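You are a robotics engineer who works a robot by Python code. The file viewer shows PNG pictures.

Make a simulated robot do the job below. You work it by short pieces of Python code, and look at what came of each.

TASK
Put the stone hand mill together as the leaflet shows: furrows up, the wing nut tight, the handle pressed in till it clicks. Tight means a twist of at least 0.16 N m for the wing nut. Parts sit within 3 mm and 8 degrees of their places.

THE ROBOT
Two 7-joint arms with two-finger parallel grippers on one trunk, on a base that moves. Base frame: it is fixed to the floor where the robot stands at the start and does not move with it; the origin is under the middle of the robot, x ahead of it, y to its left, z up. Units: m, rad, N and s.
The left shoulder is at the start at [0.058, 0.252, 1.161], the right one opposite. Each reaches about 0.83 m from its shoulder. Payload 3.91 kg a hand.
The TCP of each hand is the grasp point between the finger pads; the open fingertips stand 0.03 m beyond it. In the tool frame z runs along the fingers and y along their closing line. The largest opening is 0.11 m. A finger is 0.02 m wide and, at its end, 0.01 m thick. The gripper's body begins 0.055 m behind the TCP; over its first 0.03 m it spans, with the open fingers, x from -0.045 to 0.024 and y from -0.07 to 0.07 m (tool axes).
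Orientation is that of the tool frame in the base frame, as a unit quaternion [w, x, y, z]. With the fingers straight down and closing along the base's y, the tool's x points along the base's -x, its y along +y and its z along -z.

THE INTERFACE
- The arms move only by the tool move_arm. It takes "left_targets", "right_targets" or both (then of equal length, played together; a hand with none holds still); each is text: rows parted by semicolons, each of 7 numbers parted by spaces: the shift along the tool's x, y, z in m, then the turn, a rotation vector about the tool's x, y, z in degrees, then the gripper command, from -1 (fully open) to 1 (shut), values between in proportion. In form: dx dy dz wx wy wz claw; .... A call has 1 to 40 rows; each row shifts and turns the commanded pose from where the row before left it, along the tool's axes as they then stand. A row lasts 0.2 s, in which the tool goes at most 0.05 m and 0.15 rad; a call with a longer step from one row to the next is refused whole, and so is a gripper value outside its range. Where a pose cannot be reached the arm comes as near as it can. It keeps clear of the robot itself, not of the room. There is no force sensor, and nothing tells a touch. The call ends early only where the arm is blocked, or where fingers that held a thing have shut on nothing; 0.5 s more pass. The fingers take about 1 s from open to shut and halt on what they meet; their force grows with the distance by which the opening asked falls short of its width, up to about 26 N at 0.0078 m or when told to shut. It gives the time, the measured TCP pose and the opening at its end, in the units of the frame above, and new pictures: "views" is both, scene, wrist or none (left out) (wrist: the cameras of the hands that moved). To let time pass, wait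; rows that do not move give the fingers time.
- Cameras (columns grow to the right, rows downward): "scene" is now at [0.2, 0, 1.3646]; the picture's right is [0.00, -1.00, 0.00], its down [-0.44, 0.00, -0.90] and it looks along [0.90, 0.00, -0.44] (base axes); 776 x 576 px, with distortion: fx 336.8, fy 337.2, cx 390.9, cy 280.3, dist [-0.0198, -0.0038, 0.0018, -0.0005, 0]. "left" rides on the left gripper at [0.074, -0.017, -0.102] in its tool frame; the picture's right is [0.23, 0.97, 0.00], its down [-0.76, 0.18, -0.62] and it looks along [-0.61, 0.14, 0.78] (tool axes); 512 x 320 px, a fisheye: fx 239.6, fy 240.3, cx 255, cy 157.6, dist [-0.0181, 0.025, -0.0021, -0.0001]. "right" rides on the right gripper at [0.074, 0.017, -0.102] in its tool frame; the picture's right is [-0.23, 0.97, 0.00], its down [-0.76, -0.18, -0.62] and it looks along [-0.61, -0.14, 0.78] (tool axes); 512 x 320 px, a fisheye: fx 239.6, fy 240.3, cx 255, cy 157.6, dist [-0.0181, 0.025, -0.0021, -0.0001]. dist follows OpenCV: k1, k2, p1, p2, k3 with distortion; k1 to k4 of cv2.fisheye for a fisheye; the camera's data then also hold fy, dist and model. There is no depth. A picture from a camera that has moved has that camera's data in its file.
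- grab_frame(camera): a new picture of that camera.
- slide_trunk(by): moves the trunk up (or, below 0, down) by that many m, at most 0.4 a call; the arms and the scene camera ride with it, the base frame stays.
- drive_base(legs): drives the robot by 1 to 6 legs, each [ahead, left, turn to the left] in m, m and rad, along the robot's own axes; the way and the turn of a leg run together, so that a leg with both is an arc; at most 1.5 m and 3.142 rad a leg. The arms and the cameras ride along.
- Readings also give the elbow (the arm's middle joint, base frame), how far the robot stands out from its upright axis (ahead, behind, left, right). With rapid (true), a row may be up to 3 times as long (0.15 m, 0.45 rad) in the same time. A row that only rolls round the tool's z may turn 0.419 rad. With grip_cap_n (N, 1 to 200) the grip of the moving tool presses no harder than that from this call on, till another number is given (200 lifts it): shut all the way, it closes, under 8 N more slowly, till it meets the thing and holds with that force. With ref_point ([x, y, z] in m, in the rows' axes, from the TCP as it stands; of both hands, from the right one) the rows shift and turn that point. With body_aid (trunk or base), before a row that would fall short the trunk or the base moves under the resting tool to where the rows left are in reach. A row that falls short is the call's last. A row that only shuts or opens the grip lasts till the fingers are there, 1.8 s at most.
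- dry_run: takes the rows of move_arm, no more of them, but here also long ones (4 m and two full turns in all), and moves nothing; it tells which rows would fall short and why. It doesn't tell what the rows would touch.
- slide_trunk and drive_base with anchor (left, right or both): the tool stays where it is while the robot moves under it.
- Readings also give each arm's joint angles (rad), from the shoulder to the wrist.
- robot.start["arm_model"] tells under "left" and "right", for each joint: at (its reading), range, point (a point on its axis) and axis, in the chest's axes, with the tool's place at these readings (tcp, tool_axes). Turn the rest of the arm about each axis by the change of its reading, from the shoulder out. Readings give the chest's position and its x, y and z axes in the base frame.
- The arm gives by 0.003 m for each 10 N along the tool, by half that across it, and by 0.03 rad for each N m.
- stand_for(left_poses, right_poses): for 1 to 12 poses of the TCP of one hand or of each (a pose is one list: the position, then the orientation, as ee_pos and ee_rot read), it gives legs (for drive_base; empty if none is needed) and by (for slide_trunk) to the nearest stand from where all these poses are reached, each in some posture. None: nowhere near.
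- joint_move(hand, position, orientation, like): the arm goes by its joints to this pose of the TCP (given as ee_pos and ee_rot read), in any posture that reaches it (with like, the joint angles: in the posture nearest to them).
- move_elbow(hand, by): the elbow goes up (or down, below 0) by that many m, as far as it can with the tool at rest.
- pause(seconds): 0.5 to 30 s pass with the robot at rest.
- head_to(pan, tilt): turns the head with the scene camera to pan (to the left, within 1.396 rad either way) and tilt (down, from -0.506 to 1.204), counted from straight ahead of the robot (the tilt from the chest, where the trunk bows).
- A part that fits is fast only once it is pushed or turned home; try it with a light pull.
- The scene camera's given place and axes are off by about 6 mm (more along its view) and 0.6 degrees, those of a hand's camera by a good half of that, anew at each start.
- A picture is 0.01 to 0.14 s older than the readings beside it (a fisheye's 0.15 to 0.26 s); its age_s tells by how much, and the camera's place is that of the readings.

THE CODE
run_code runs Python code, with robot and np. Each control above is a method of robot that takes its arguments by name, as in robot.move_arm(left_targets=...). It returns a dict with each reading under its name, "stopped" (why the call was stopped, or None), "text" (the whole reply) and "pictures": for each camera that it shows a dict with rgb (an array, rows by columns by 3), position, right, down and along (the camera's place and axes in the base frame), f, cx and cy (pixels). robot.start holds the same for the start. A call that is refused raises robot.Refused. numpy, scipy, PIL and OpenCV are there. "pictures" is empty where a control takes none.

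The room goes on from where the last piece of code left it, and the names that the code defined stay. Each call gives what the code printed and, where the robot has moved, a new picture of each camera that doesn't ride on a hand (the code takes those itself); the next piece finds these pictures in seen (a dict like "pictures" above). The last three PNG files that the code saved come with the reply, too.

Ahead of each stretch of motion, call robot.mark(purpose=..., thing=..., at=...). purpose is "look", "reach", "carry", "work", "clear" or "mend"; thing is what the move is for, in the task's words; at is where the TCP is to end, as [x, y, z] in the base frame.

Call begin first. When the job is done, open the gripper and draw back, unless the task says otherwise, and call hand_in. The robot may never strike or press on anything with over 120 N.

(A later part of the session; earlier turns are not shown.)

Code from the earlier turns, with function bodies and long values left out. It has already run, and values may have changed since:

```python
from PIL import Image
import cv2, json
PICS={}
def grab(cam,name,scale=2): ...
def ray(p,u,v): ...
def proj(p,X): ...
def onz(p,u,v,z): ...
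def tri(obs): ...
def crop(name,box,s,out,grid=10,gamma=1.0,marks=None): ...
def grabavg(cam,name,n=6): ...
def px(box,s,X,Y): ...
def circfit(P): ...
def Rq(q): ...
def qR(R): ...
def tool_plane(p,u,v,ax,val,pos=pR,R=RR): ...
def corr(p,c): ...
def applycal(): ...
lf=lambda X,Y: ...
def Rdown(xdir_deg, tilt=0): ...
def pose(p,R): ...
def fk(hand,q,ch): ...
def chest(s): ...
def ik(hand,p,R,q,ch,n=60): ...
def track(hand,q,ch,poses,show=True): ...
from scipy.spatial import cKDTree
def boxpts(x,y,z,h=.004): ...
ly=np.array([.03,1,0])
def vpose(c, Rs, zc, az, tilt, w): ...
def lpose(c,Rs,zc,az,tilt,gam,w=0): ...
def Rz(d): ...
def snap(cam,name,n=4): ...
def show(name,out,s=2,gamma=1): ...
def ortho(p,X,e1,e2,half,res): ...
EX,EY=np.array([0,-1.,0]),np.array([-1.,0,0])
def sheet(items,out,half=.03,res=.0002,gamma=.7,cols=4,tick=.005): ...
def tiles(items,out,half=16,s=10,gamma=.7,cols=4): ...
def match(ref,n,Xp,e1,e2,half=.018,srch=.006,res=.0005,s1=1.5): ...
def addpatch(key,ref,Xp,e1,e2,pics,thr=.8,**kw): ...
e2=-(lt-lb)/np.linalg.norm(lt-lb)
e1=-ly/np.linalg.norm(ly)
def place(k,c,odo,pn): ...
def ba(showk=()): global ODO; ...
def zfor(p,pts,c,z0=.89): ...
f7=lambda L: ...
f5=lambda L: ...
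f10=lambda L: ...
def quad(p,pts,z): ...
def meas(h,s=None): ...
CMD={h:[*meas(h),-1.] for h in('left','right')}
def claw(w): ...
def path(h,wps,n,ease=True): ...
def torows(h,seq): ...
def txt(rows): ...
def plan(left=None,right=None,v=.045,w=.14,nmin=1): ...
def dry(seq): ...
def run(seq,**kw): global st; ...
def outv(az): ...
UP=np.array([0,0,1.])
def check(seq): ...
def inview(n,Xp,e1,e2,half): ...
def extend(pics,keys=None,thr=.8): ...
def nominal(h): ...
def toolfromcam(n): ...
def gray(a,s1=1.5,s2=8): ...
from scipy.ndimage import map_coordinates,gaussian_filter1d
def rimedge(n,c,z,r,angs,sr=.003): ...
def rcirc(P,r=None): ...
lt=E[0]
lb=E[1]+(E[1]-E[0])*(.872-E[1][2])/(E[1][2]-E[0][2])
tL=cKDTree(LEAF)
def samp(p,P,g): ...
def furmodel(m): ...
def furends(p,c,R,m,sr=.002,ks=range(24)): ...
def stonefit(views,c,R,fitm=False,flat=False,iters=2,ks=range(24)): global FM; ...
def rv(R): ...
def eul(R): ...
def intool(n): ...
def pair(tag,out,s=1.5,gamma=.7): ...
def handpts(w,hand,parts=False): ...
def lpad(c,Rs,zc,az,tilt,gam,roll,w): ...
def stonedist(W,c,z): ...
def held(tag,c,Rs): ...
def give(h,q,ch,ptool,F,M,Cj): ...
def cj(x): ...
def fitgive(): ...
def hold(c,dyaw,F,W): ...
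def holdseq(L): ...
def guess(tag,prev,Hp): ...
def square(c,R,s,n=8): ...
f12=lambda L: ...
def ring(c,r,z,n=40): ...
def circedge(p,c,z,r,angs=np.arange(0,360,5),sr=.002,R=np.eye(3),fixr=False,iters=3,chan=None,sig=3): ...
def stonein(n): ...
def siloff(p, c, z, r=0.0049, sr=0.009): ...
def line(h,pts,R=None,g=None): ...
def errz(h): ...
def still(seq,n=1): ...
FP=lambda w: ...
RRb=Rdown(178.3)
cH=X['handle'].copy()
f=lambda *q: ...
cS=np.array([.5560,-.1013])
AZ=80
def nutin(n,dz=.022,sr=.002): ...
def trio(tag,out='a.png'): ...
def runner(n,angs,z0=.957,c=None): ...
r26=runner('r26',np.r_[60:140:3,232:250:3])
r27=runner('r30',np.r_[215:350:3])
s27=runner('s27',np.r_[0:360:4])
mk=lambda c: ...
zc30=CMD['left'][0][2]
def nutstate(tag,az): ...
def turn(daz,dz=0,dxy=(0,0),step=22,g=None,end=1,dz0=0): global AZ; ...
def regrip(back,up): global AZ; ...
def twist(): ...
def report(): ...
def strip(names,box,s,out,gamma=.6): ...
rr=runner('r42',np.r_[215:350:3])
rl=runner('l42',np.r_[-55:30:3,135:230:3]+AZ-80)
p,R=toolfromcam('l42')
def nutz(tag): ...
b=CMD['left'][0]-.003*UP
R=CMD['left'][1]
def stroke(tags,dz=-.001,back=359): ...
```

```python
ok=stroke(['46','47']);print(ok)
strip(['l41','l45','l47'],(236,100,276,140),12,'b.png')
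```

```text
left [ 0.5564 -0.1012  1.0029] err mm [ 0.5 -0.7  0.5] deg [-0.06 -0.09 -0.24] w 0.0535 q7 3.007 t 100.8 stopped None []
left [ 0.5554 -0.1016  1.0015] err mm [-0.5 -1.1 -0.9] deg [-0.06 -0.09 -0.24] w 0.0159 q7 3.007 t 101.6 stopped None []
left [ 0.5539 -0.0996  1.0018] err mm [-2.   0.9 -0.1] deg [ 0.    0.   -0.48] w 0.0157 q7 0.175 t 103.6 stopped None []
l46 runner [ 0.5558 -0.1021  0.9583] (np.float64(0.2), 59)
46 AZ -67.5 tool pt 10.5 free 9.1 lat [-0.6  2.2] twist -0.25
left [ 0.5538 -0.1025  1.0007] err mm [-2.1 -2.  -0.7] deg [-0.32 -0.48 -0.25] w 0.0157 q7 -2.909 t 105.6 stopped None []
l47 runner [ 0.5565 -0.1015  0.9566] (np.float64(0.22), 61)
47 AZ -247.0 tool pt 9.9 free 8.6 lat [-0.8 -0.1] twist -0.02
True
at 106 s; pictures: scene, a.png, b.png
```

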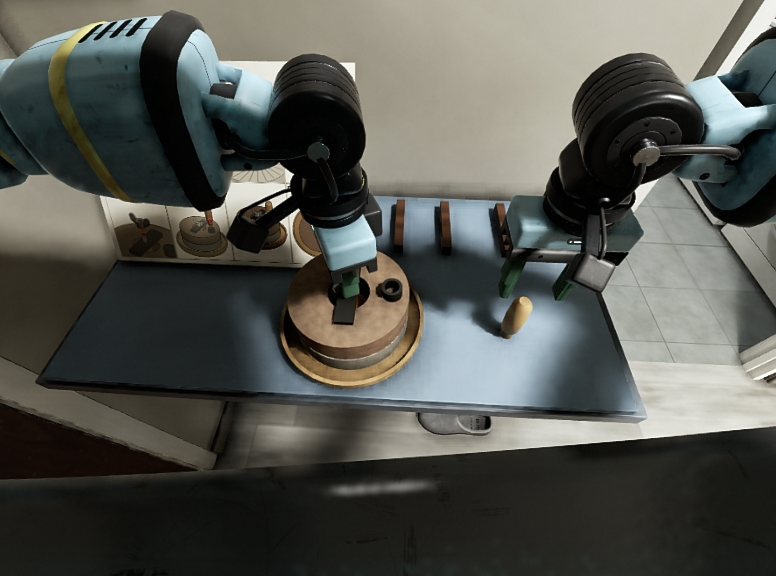

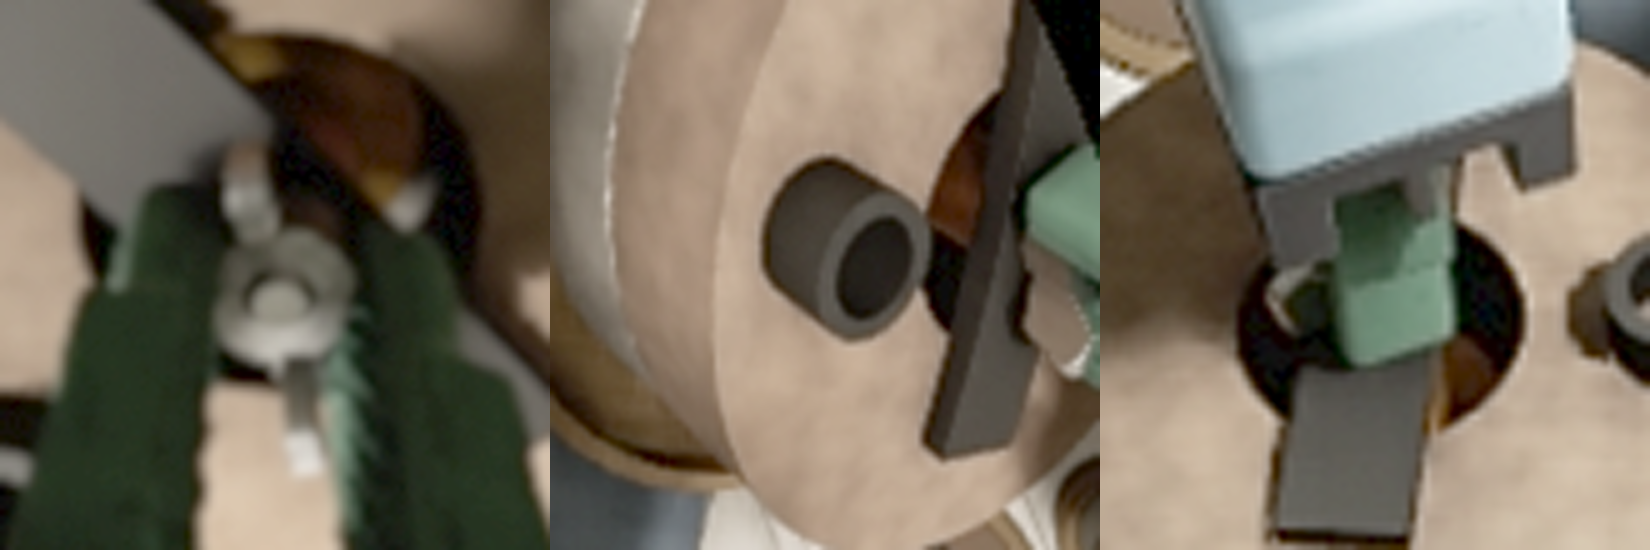

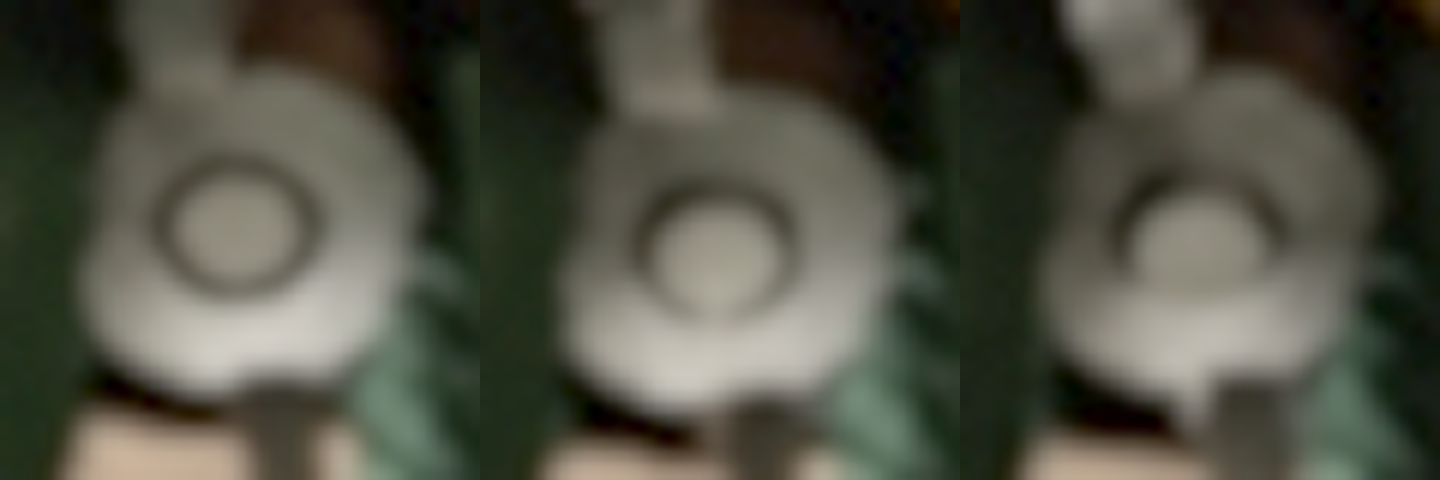

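```python
def stroke(tags,dz=-.0003,back=359,up=-.0008):
    regrip(back,up)
    snap('right','ro'+tags[0],n=8);snap('left','lo'+tags[0],n=4)
    b=CMD['left'][0];run(line('left',[b],g=1))
    n=len(tags)
    for tag in tags:
        turn(-back/n,dz=dz/n,step=23);z=nutz(tag)
        if twist()>.5:return False
    return True
ok=stroke(['48','49']);print(ok)
strip(['l45','l47','l49'],(236,100,276,140),12,'b.png');strip(['r35','r42','ro48'],(482,62,512,108),14,'c.png')
```

```text
left [ 0.5556 -0.1021  0.9993] err mm [-0.3 -1.6 -1.3] deg [-0.1  -0.35  0.02] w 0.0538 q7 3.019 t 110.5 stopped None []
left [ 0.5555 -0.1016  0.9993] err mm [-0.4 -1.1 -1.3] deg [-0.1  -0.35 -0.08] w 0.0154 q7 3.019 t 111.3 stopped None []
left [ 0.5551 -0.0997  0.999 ] err mm [-0.8  0.8 -1.5] deg [ 0.13  0.19 -0.33] w 0.0154 q7 0.178 t 113.3 stopped None []
l48 runner [ 0.5565 -0.1037  0.9572] (np.float64(0.21), 61)
48 AZ -67.5 tool pt 7.3 free 7.7 lat [-0.4  1.6] twist -0.1
left [ 0.5571 -0.101   1.    ] err mm [ 1.2 -0.5 -0.3] deg [-0.25  0.03  2.58] w 0.029 q7 -2.869 t 115.7 stopped None []
l49 runner [ 0.5562 -0.1     0.9576] (np.float64(0.3), 61)
49 AZ -247.0 tool pt 8.7 free 7.5 lat [0.4 0. ] twist 2.81
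False
at 116 s; pictures: scene, a.png, b.png, c.png
```

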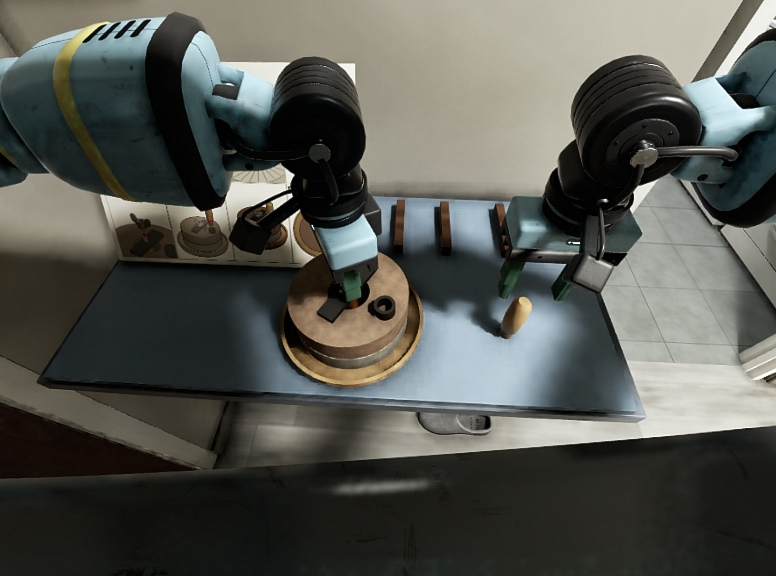

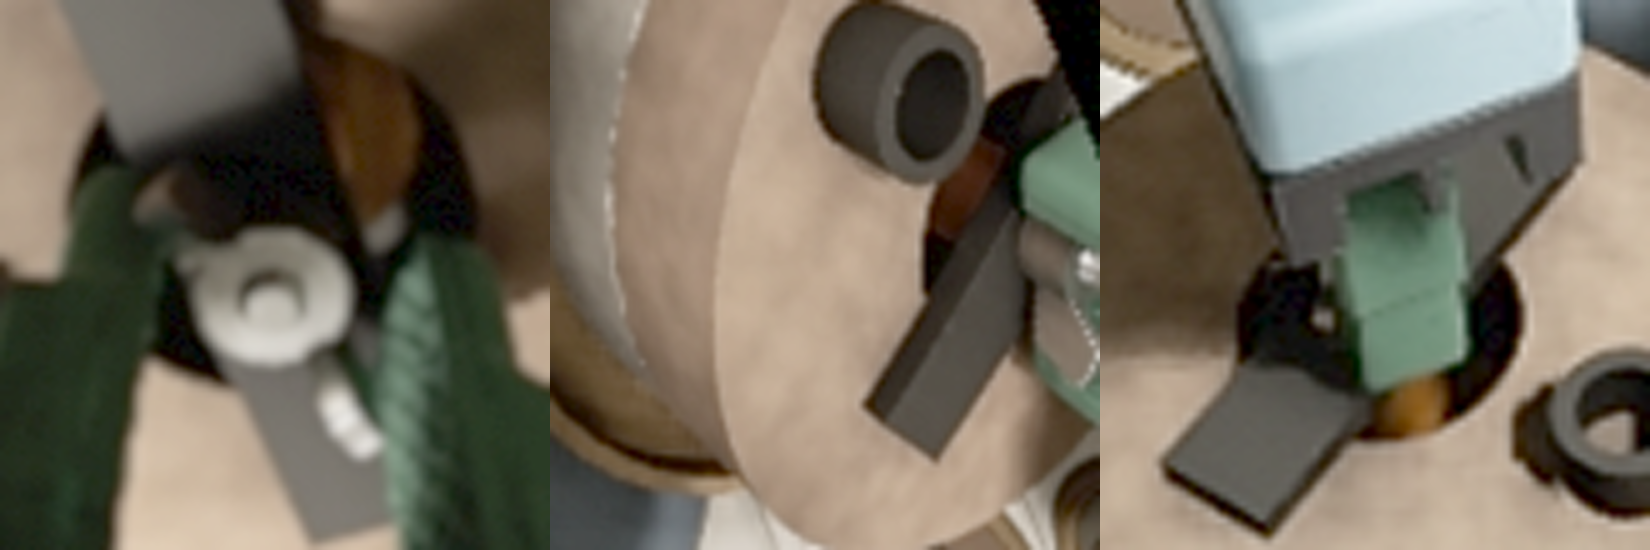

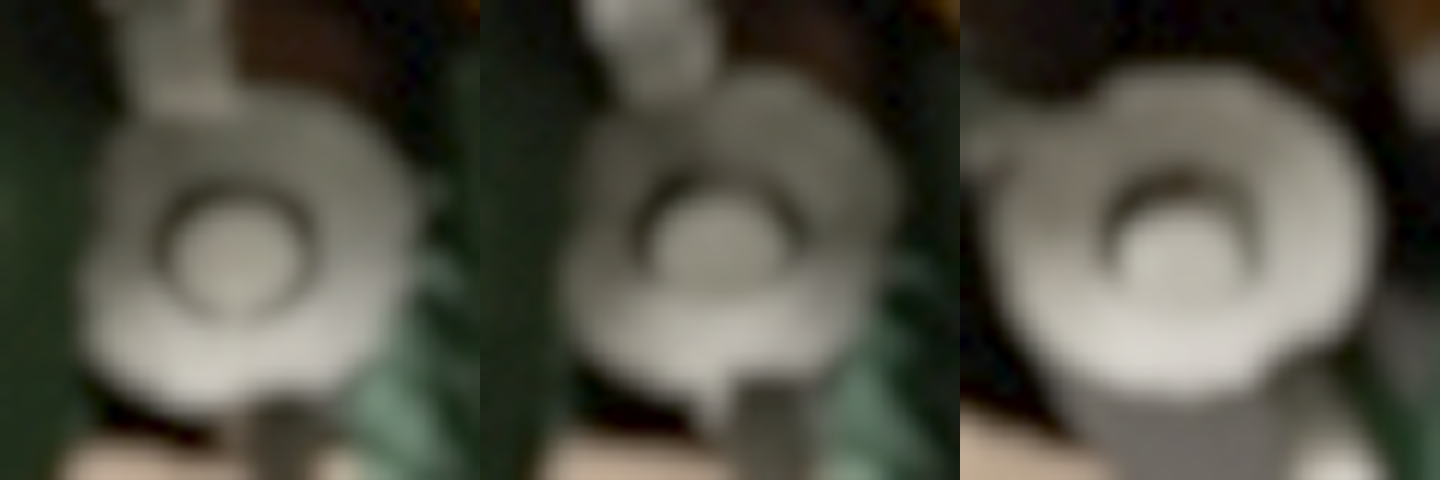

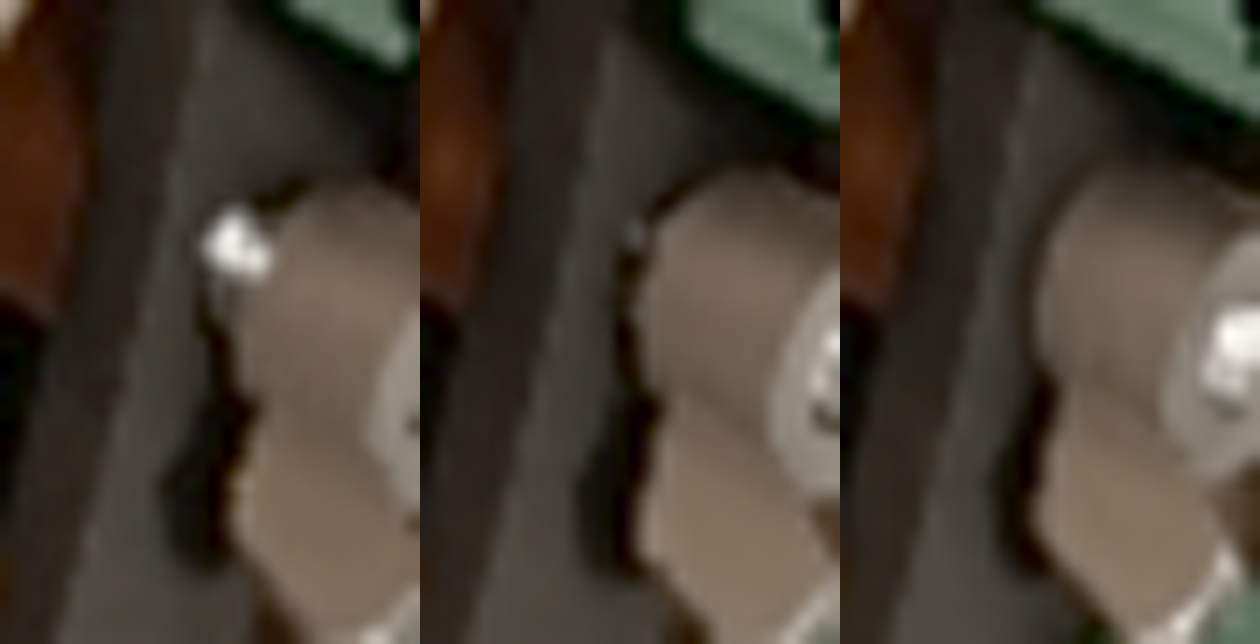

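```python
snap('right','r49',n=12);snap('scene','s49',n=6)
strip(['ro48','r48','r49'],(365,0,470,150),5,'a.png',gamma=.8)
def polar(n,c,z,r0,r1,a0=60,a1=360):
    A,Rr_=np.meshgrid(np.radians(np.arange(a0,a1,.2)),np.linspace(r0,r1,60));uv=proj(PICS[n],np.c_[(c[0]+Rr_*np.cos(A)).ravel(),(c[1]+Rr_*np.sin(A)).ravel(),np.full(A.size,z)]).reshape(*A.shape,2).astype(np.float32)
    return cv2.remap(PICS[n]['rgb'],uv[...,0],uv[...,1],cv2.INTER_CUBIC)
strip(['s27','s49'],(270,240,435,395),5,'b.png',gamma=.9)
Image.fromarray(np.vstack([polar(n,cS,.893,.08,.112) for n in('s2','s27','s49','ro48','r49')])).save('c.png')
s49=runner('s49',np.r_[70:280:3]);o=circedge(PICS['s49'],onz(PICS['s49'],384,304,.9735),.9735,.0093,sr=.003);print(o,np.degrees(np.arctan2(*(o[0][:2]-s49[:2])[::-1])))
```

```text
s49 runner [ 0.5558 -0.1018  0.9578] (np.float64(0.1), 70)
(array([ 0.5266, -0.1505,  0.0092]), np.float64(0.1), 72) -120.86523865665575
at 116 s; pictures: a.png, b.png, c.png
```

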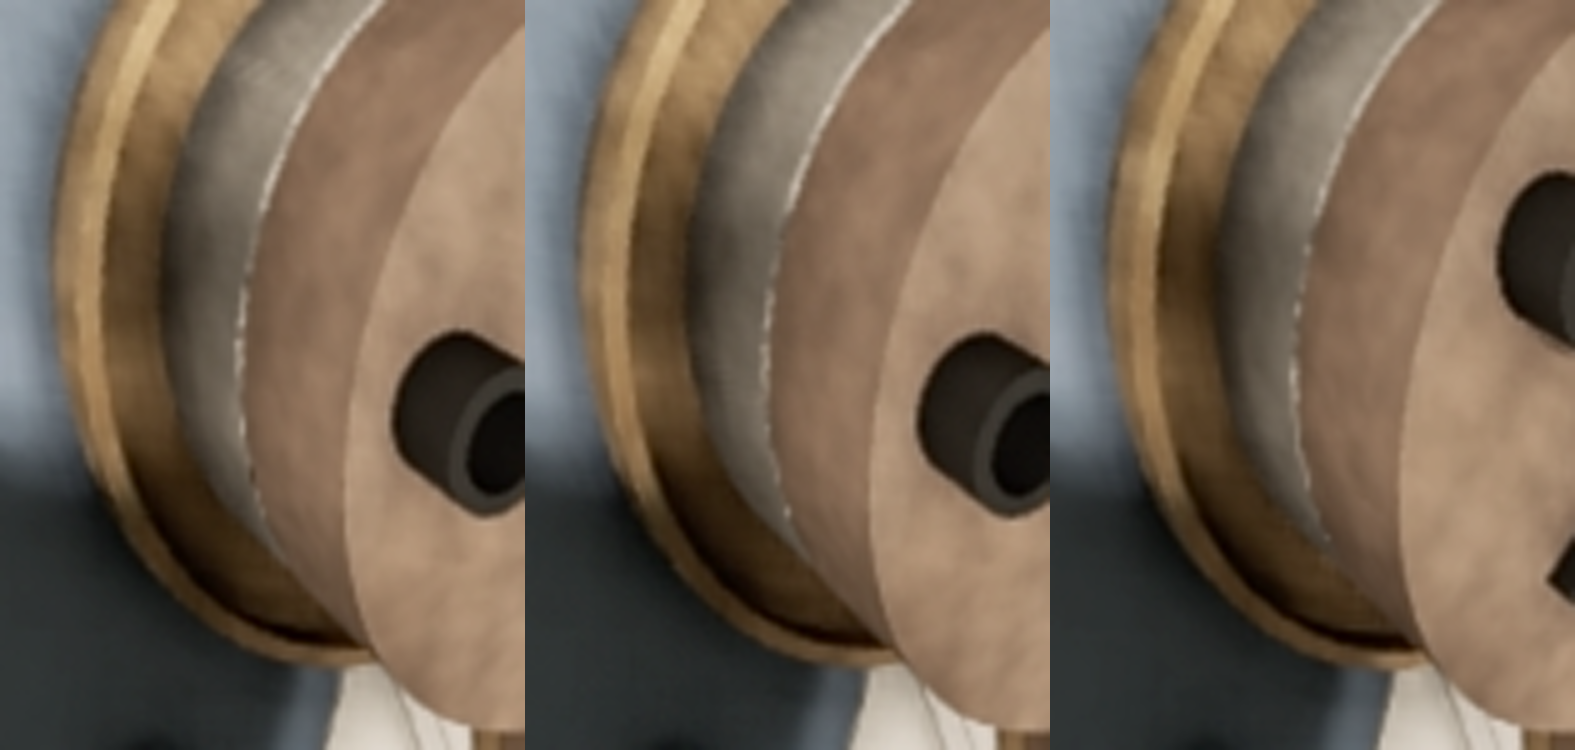

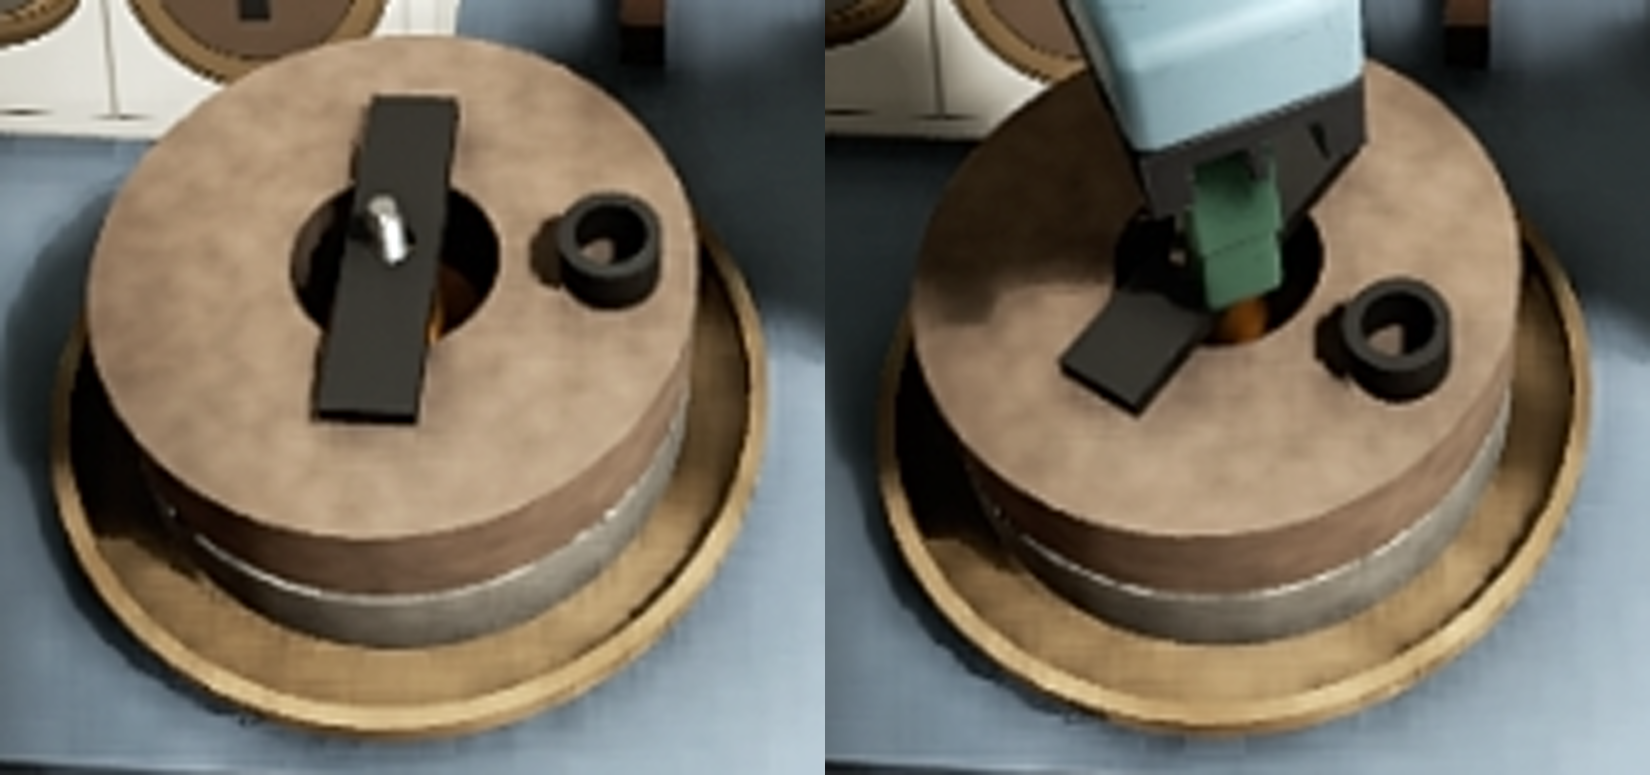

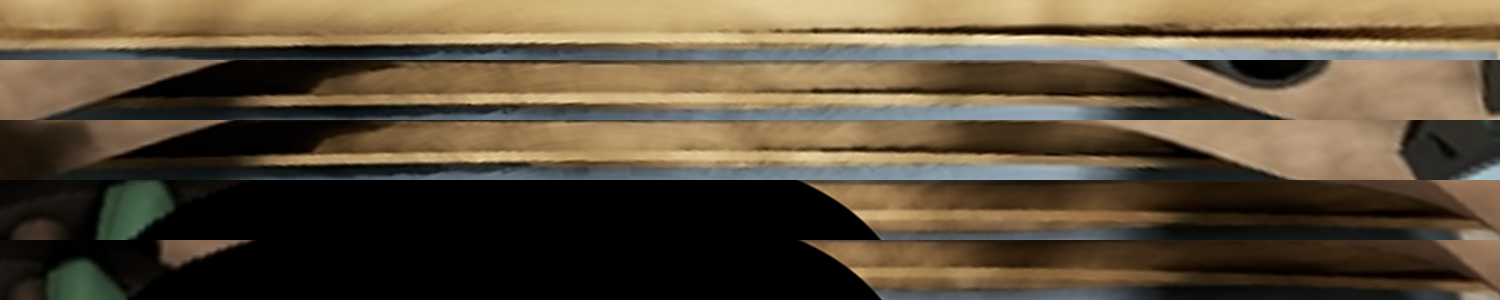

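```python
def cyl(n,c,r,z0,z1,a0,a1):
    A,Z=np.meshgrid(np.radians(np.arange(a0,a1,.1)),np.linspace(z1,z0,100));uv=proj(PICS[n],np.c_[(c[0]+r*np.cos(A)).ravel(),(c[1]+r*np.sin(A)).ravel(),Z.ravel()]).reshape(*A.shape,2).astype(np.float32)
    return cv2.remap(PICS[n]['rgb'],uv[...,0],uv[...,1],cv2.INTER_CUBIC)
def hp(a,s1=3,s2=25,k=1500):
    g=np.log(a.astype(np.float32).mean(2)+5);return np.clip(128+k*(cv2.GaussianBlur(g,(0,0),s1)-cv2.GaussianBlur(g,(0,0),s2)),0,255).astype(np.uint8)
ims=[hp(ortho(PICS[n],np.r_[cS,.888],EX,EY,.11,.0004),1.5,6,1500) for n in('s2','s27','s49')]
Image.fromarray(np.hstack(ims)).save('a.png')
C=[hp(cyl(n,cS,.0797,.893,.916,a0,a1),6,40,2000) for n,a0,a1 in(('s27',150,250),('s49',150,250),('ro48',205,305),('r49',205,305))]
Image.fromarray(np.vstack(C)).save('b.png')
for A,B in((C[0],C[1]),(C[2],C[3])):
    A=A[20:80].astype(float);B=B[20:80].astype(float);A-=A.mean(1,keepdims=True);B-=B.mean(1,keepdims=True)
    print([(s,round(float(np.corrcoef(A[:,150+s*10:].ravel(),B[:,150:1000-s*10].ravel())[0,1]),2)) for s in(0,2,5,10,20,24,26,27,28,29,30,31,32,34,36)])
for n in('s2','s27','s49'):
    a=np.radians(np.arange(120,270,5));print(n,[int(samp(PICS[n],np.array([[cS[0]+r*np.cos(t+d),cS[1]+r*np.sin(t+d),.888] for r in(.086,.089) for d in(-.02,0,.02)]),PICS[n]['rgb'].astype(float).mean(2))[0].mean()) for t in a])
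```

```text
[(0, 0.12), (2, 0.16), (5, 0.15), (10, -0.06), (20, -0.02), (24, 0.06), (26, -0.07), (27, -0.16), (28, -0.2), (29, -0.17), (30, -0.09), (31, 0.03), (32, 0.16), (34, 0.3), (36, 0.11)]
[(0, 0.71), (2, 0.54), (5, 0.34), (10, 0.23), (20, -0.04), (24, 0.02), (26, 0.09), (27, 0.12), (28, 0.14), (29, 0.15), (30, 0.16), (31, 0.16), (32, 0.15), (34, 0.1), (36, -0.0)]
s2 [146, 142, 150, 151, 150, 145, 148, 152, 152, 159, 160, 165, 168, 170, 170, 168, 169, 171, 171, 180, 186, 186, 184, 183, 175, 160, 156, 163, 169, 179]
s27 [6, 23, 60, 95, 100, 98, 104, 108, 99, 112, 119, 120, 129, 133, 133, 128, 127, 136, 127, 140, 147, 146, 140, 137, 126, 95, 73, 56, 54, 59]
s49 [4, 24, 56, 87, 94, 103, 114, 120, 111, 120, 127, 130, 143, 148, 144, 148, 147, 142, 118, 124, 132, 136, 141, 120, 113, 109, 88, 57, 46, 44]
at 116 s; pictures: a.png, b.png
```

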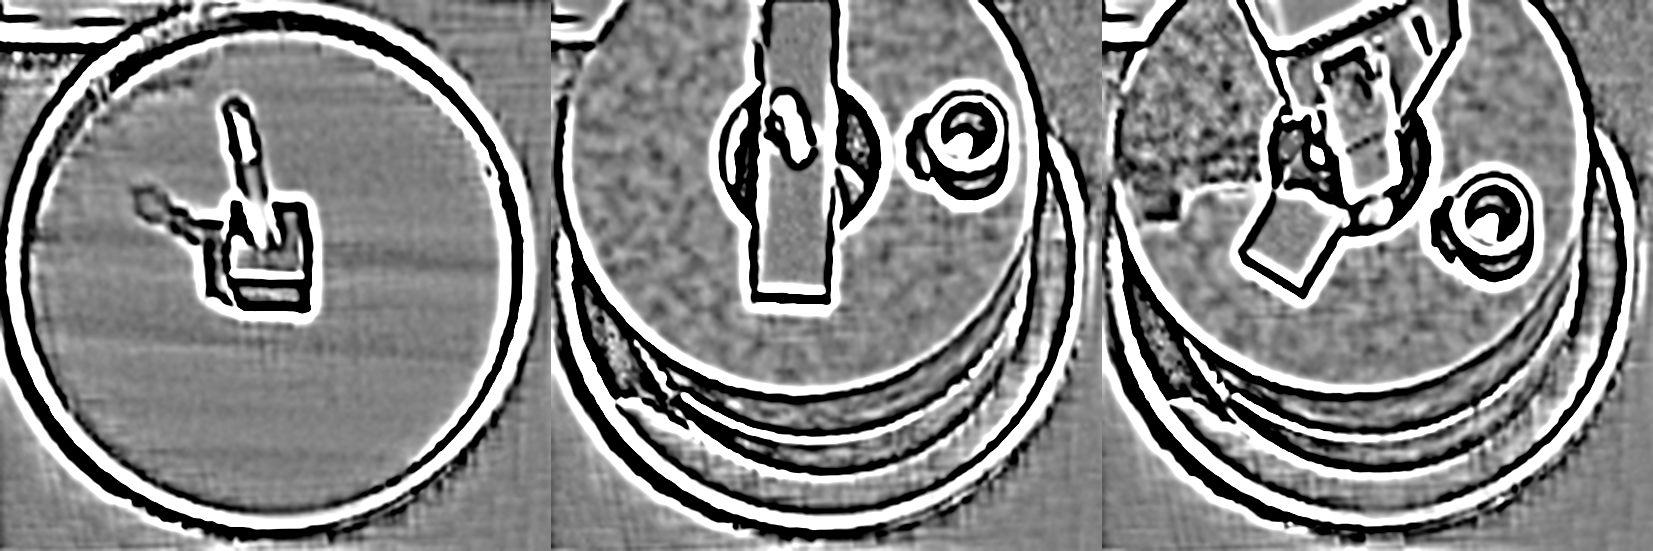

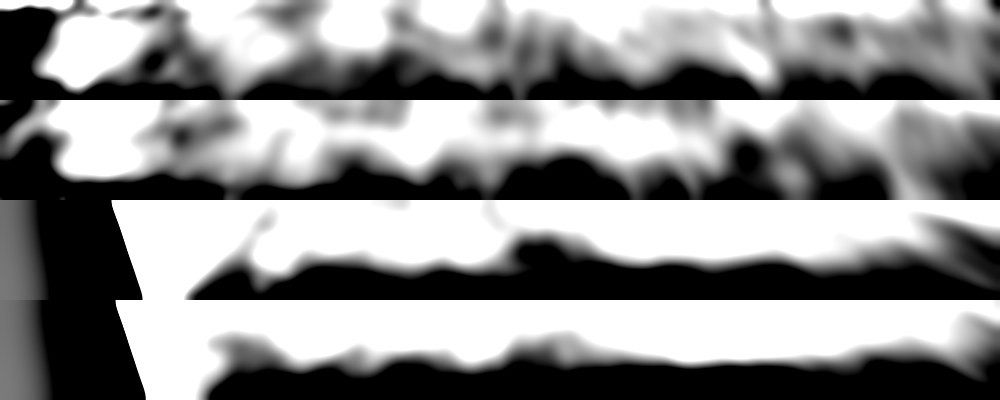

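```python
def prof(n,angs,rs,z):
    a=np.radians(angs);P=np.stack([cS[0]+np.outer(rs,np.cos(a)),cS[1]+np.outer(rs,np.sin(a)),np.full((len(rs),len(a)),z)],-1)
    return np.log(samp(PICS[n],P,PICS[n]['rgb'].astype(float).mean(2))[0]+3).mean(0)
def trayturn(nb,na,lo,hi,ref='s2',ds=np.arange(-10,60,1.)):
    A=np.arange(lo,hi,.5);rs=np.linspace(.084,.091,6);f=lambda v:gaussian_filter1d(v,2)-gaussian_filter1d(v,24)
    D=f(prof(na,A,rs,.888)-prof(nb,A,rs,.888));c=[]
    for d in ds:
        M=f(prof(ref,A+d,rs,.888)-prof(ref,A,rs,.888));c.append(np.corrcoef(D,M)[0,1] if d else 0)
    i=np.argsort(c)[::-1][:4];return [(float(ds[k]),round(float(c[k]),2)) for k in i]
print(trayturn('s27','s49',145,245),trayturn('s47','s49',145,265),trayturn('ro48','r49',240,300),trayturn('r48','r49',240,300))
print(trayturn('s47','s49',145,265,ref='s0'),trayturn('ro48','r49',240,300,ref='l2'))
for n in('s47','s48'):
    o=circedge(PICS[n],s49+[-.002,-.0568,0],.9735,.0093,sr=.003);print(n,np.degrees(np.arctan2(*(o[0][:2]-runner(n,np.r_[70:280:3])[:2])[::-1])))
```

```text
[(36.0, 0.9), (35.0, 0.88), (37.0, 0.86), (34.0, 0.82)] [(36.0, 0.96), (35.0, 0.96), (34.0, 0.93), (37.0, 0.93)] [(35.0, 0.98), (36.0, 0.98), (34.0, 0.97), (37.0, 0.96)] [(35.0, 0.98), (34.0, 0.97), (36.0, 0.97), (33.0, 0.96)]
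[(-6.0, 0.36), (-7.0, 0.35), (-5.0, 0.35), (-8.0, 0.35)] [(36.0, 0.99), (35.0, 0.98), (37.0, 0.97), (34.0, 0.97)]
s47 runner [ 0.5556 -0.1021  0.9576] (np.float64(0.1), 70)
s47 -91.81833253882631
s48 runner [ 0.5559 -0.1024  0.957 ] (np.float64(0.1), 70)
s48 -92.06567704551344
at 116 s; pictures: none, as the robot has not moved
```

```python
b=CMD['left'][0].copy()
robot.mark(purpose='clear',thing='wing nut',at=[float(v) for v in b+.035*UP])
run(still(line('left',[b],g=claw(.056))))
snap('left','l50',n=8);snap('right','r50',n=16);snap('scene','s50',n=4);trio('50')
rr=runner('r50',np.r_[215:350:3]);rl=runner('l50',np.r_[-55:30:3,135:230:3]+AZ-80)
for dz in(.018,.020,.022):print(dz,circedge(PICS['l50'],rl,rl[2]+dz,.0092,angs=np.r_[10:130:3,190:310:3])[0]-[*rl[:2],0])
crop('r50',(476,56,512,112),16,'b.png',gamma=.55,marks=[ring(rr,.0102,rr[2]+.0075,60)])
a=ortho(PICS['l27'],lb+(lt-lb)*.24+ly*.31,e1,e2,.11,.0002);Image.fromarray(a[250:900]).save('c.png')
```

```text
left [ 0.5549 -0.1019  1.0007] err mm [-1.  -1.4  0.4] deg [-0.16 -0.03 -0.41] w 0.0557 q7 -2.918 t 116.7 stopped None []
r50 runner [ 0.5572 -0.1005  0.9562] (np.float64(0.11), 45)
l50 runner [ 0.5569 -0.1021  0.9561] (np.float64(0.3), 59)
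0.018 [ 0.0008 -0.0007  0.0095]
0.02 [0.0001 0.0002 0.0093]
0.022 [-0.0006  0.0012  0.0092]
at 117 s; pictures: scene, a.png, b.png, c.png
```

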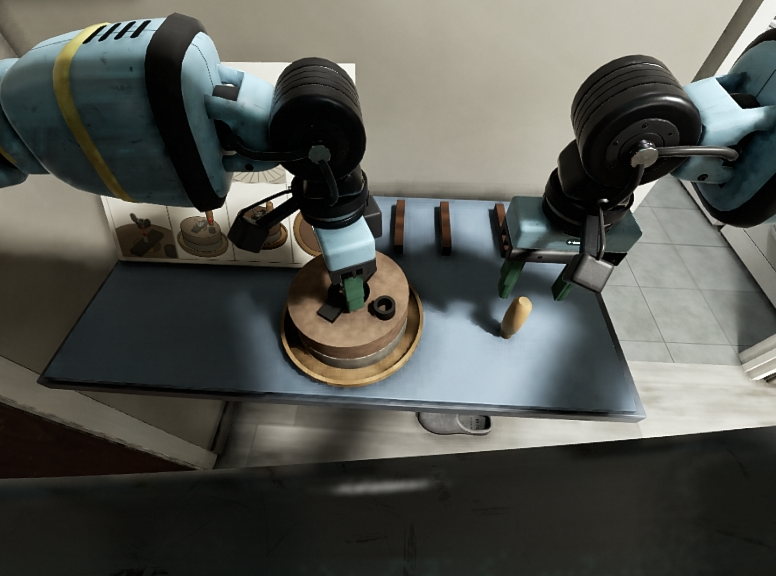

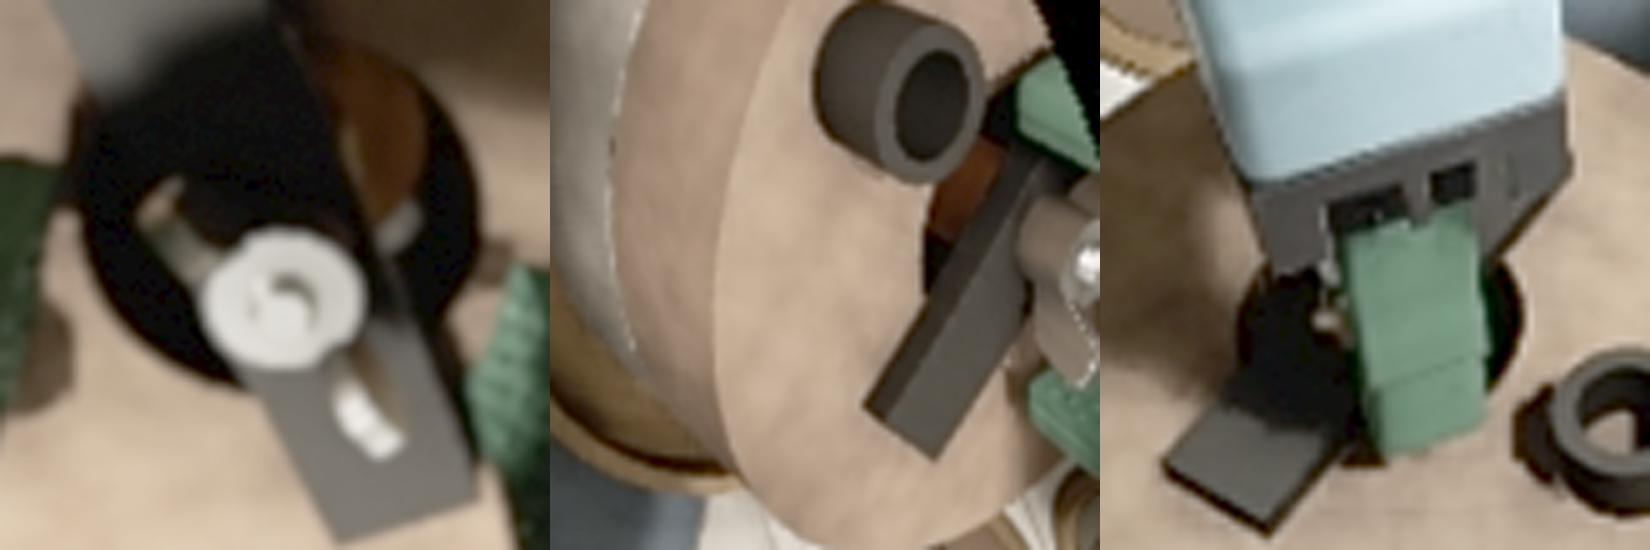

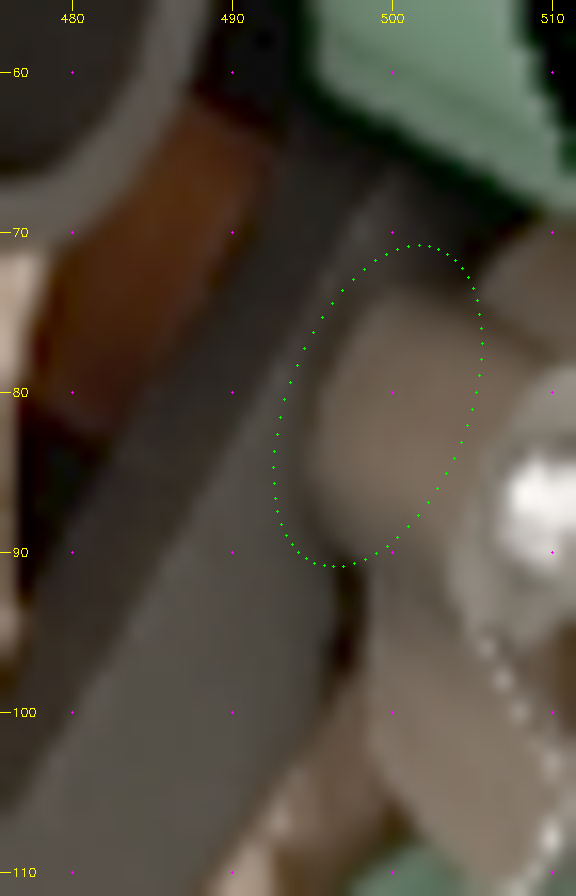

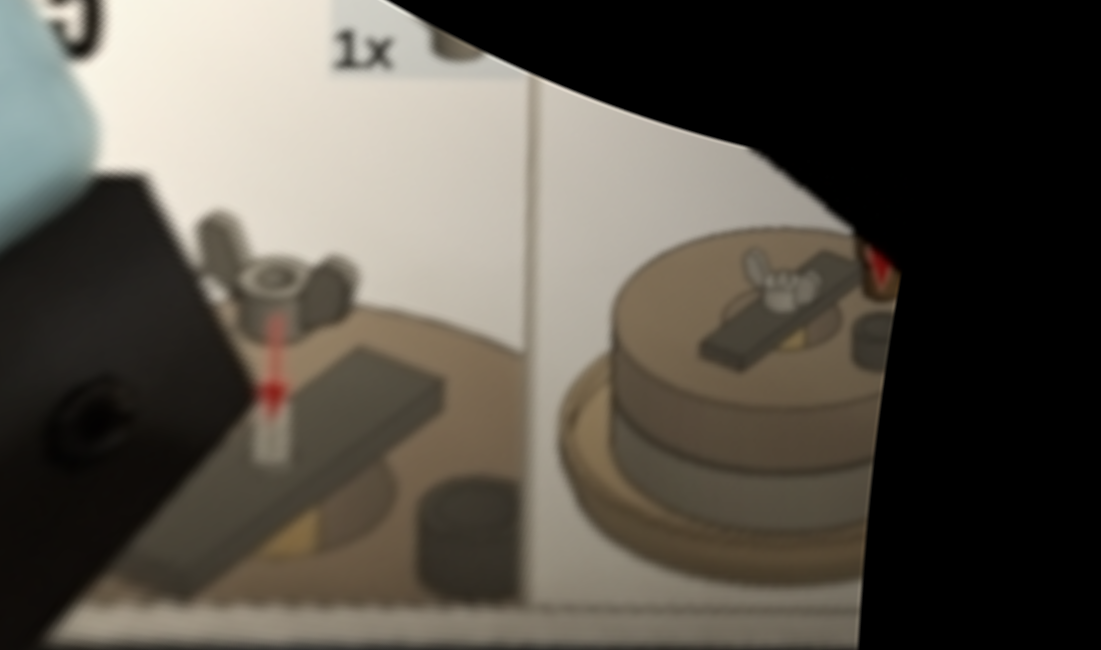

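```python
s50=runner('s50',np.r_[70:280:3])
for n,c,an in(('s50',s50,np.r_[120:290:3]),('r50',rr,np.r_[232:320:2])):
    for z in(.896,.899):print(n,z,circedge(PICS[n],c,z+c[2]-.9572,.1035,angs=an,sr=.002),circedge(PICS[n],c,z+c[2]-.9572,.0975,angs=an,sr=.002))
cM=np.array([.556,-.1016])
def rimpose(h,phi,ztip,r=.1003,tilt=8):
    a=np.radians(phi);rad=np.array([np.cos(a),np.sin(a),0]);t=np.radians(tilt)
    z=-np.cos(t)*UP-np.sin(t)*rad;x=np.cross(UP,rad)*(1 if h=='left' else -1);R=np.c_[x,np.cross(z,x),z]
    return np.r_[cM,ztip]+r*rad-.03*z,R
g=claw(.014);b=CMD['left'][0].copy()
pL_,RL_=rimpose('left',72,.91);pR_,RR_=rimpose('right',-108,.91)
seq=plan(left=[(b+.035*UP,CMD['left'][1],CMD['left'][2]),(rimpose('left',72,.995,r=.112)[0],RL_,g),(pL_,RL_,g)],right=[(CMD['right'][0]+[0,.02,.012],RRb,CMD['right'][2]),(rimpose('right',-108,.985,r=.125)[0],RR_,g),(pR_,RR_,g)],v=.025)
for i in range(len(seq['left'])):
    o=[]
    for h in seq:
        p,R,g_=seq[h][i];gl=seq[h][max(0,i-2)][2];W=handpts((1-gl)*.055,h)@R.T+p;o+=[h[0],round(stonedist(W,cM,.957)*1000,1),round(tL.query(W)[0].min()*1000),round(cKDTree(W).query([[*cH[:2],z] for z in np.arange(.88,.95,.004)])[0].min()*1000-14)]
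    print(o)
dry(seq)
```

```text
s50 runner [ 0.5558 -0.1018  0.9578] (np.float64(0.1), 70)
s50 0.896 (array([ 0.5572, -0.1009,  0.1042]), np.float64(0.13), 57) (array([ 0.557 , -0.1011,  0.0989]), np.float64(0.13), 57)
s50 0.899 (array([ 0.5554, -0.1013,  0.1034]), np.float64(0.13), 57) (array([ 0.5552, -0.1015,  0.0982]), np.float64(0.13), 57)
r50 0.896 (array([ 0.5582, -0.0985,  0.1045]), np.float64(0.18), 43) (array([ 0.5579, -0.098 ,  0.0996]), np.float64(0.13), 44)
r50 0.899 (array([ 0.557 , -0.1015,  0.103 ]), np.float64(0.17), 43) (array([ 0.5567, -0.101 ,  0.0982]), np.float64(0.13), 44)
['l', np.float64(19.8), 103, 193, 'r', np.float64(111.0), 233, 28]
['l', np.float64(34.0), 110, 196, 'r', np.float64(107.3), 231, 29]
['l', np.float64(47.9), 117, 199, 'r', np.float64(102.0), 228, 30]
['l', np.float64(47.9), 118, 199, 'r', np.float64(93.9), 221, 30]
['l', np.float64(47.4), 117, 201, 'r', np.float64(85.0), 214, 29]
['l', np.float64(46.8), 117, 206, 'r', np.float64(76.7), 208, 29]
['l', np.float64(46.1), 116, 214, 'r', np.float64(69.7), 204, 32]
['l', np.float64(45.4), 115, 224, 'r', np.float64(63.1), 201, 38]
['l', np.float64(44.6), 113, 235, 'r', np.float64(57.0), 199, 46]
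['l', np.float64(44.3), 112, 247, 'r', np.float64(51.7), 197, 55]
['l', np.float64(44.4), 110, 260, 'r', np.float64(47.2), 195, 64]
['l', np.float64(45.7), 108, 272, 'r', np.float64(43.3), 193, 72]
['l', np.float64(44.7), 106, 283, 'r', np.float64(40.1), 191, 79]
['l', np.float64(44.2), 105, 292, 'r', np.float64(36.6), 189, 84]
['l', np.float64(43.7), 104, 299, 'r', np.float64(30.6), 186, 88]
['l', np.float64(43.2), 104, 303, 'r', np.float64(22.1), 180, 91]
['l', np.float64(40.1), 103, 303, 'r', np.float64(13.7), 173, 85]
['l', np.float64(25.4), 96, 295, 'r', np.float64(9.9), 165, 76]
['l', np.float64(10.7), 85, 283, 'r', np.float64(7.0), 157, 67]
['l', np.float64(7.3), 75, 274, 'r', np.float64(4.0), 151, 60]
['l', np.float64(4.0), 69, 269, 'r', np.float64(3.0), 148, 56]
['l', np.float64(2.6), 66, 266, 'r', np.float64(2.6), 146, 54]
every row is in reach
at 117 s; pictures: scene
```

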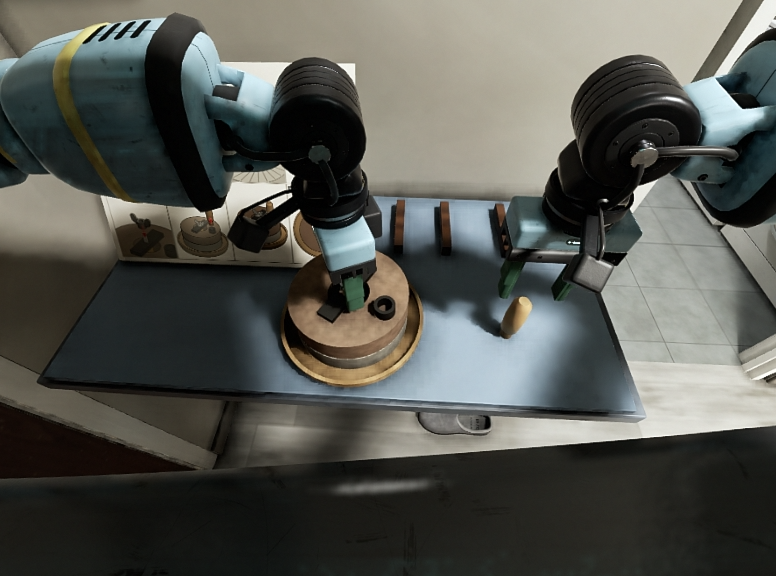

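```python
cM=np.array([.556,-.1012]);BI={'left':np.array([-.0007,-.0012,-.0007]),'right':np.array([-.0005,-.0006,0])}
def rp(h,phi,z,r=.101):
    p,R=rimpose(h,phi,z,r,11);return p-BI[h],R
seq=plan(left=[(b+.035*UP,CMD['left'][1],CMD['left'][2]),(*rp('left',72,.995,.12),g),(*rp('left',72,.906,.1025),g)],right=[(CMD['right'][0]+[0,.02,.012],RRb,CMD['right'][2]),(*rp('right',-108,.985,.127),g),(*rp('right',-108,.906,.1025),g)],v=.03)
RH=['left','right']
robot.mark(purpose='mend',thing='tray of the stone hand mill',at=[float(v) for v in rp('right',-108,.8925)[0]])
run(still(seq))
snap('left','l51');snap('right','r51');snap('scene','s51')
for h,n,an,ar in(('left','l51',np.r_[84:135:2],np.r_[100:150:2]),('right','r51',np.r_[190:240:2],np.r_[175:225:2])):
    p,R=toolfromcam(n);tip=p+R@[0,0,.03];o=circedge(PICS[n],cM,.8983,.1035,angs=an,sr=.0025,fixr=True);print(n,'tip',tip,np.linalg.norm(tip[:2]-cM),o,np.linalg.norm(tip[:2]-o[0][:2]))
pair('51','a.png',gamma=.6);crop('s51',(250,220,460,400),6,'b.png',gamma=.5,grid=0)
```

```text
left [0.5898 0.0006 0.9359] err mm [-0.3 -2.3 -0.2] deg [-0.17 -0.02 -0.5 ] w 0.0133 q7 -2.424 t 120.6 stopped None []
right [ 0.522  -0.2028  0.9367] err mm [-1.1  0.7  1.3] deg [-0.39  0.18 -0.03] w 0.0156 q7 -1.117 t 120.6 stopped None []
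l51 tip [ 0.5877 -0.005   0.9047] 0.10134052212129366 (array([ 0.5546, -0.0989,  0.1035]), np.float64(0.09), 13) 0.09962754729763335
r51 tip [ 0.5239 -0.1978  0.9075] 0.10175939176978584 (array([ 0.5552, -0.1021,  0.1035]), np.float64(1.35), 13) 0.10063197314655395
at 121 s; pictures: scene, a.png, b.png
```

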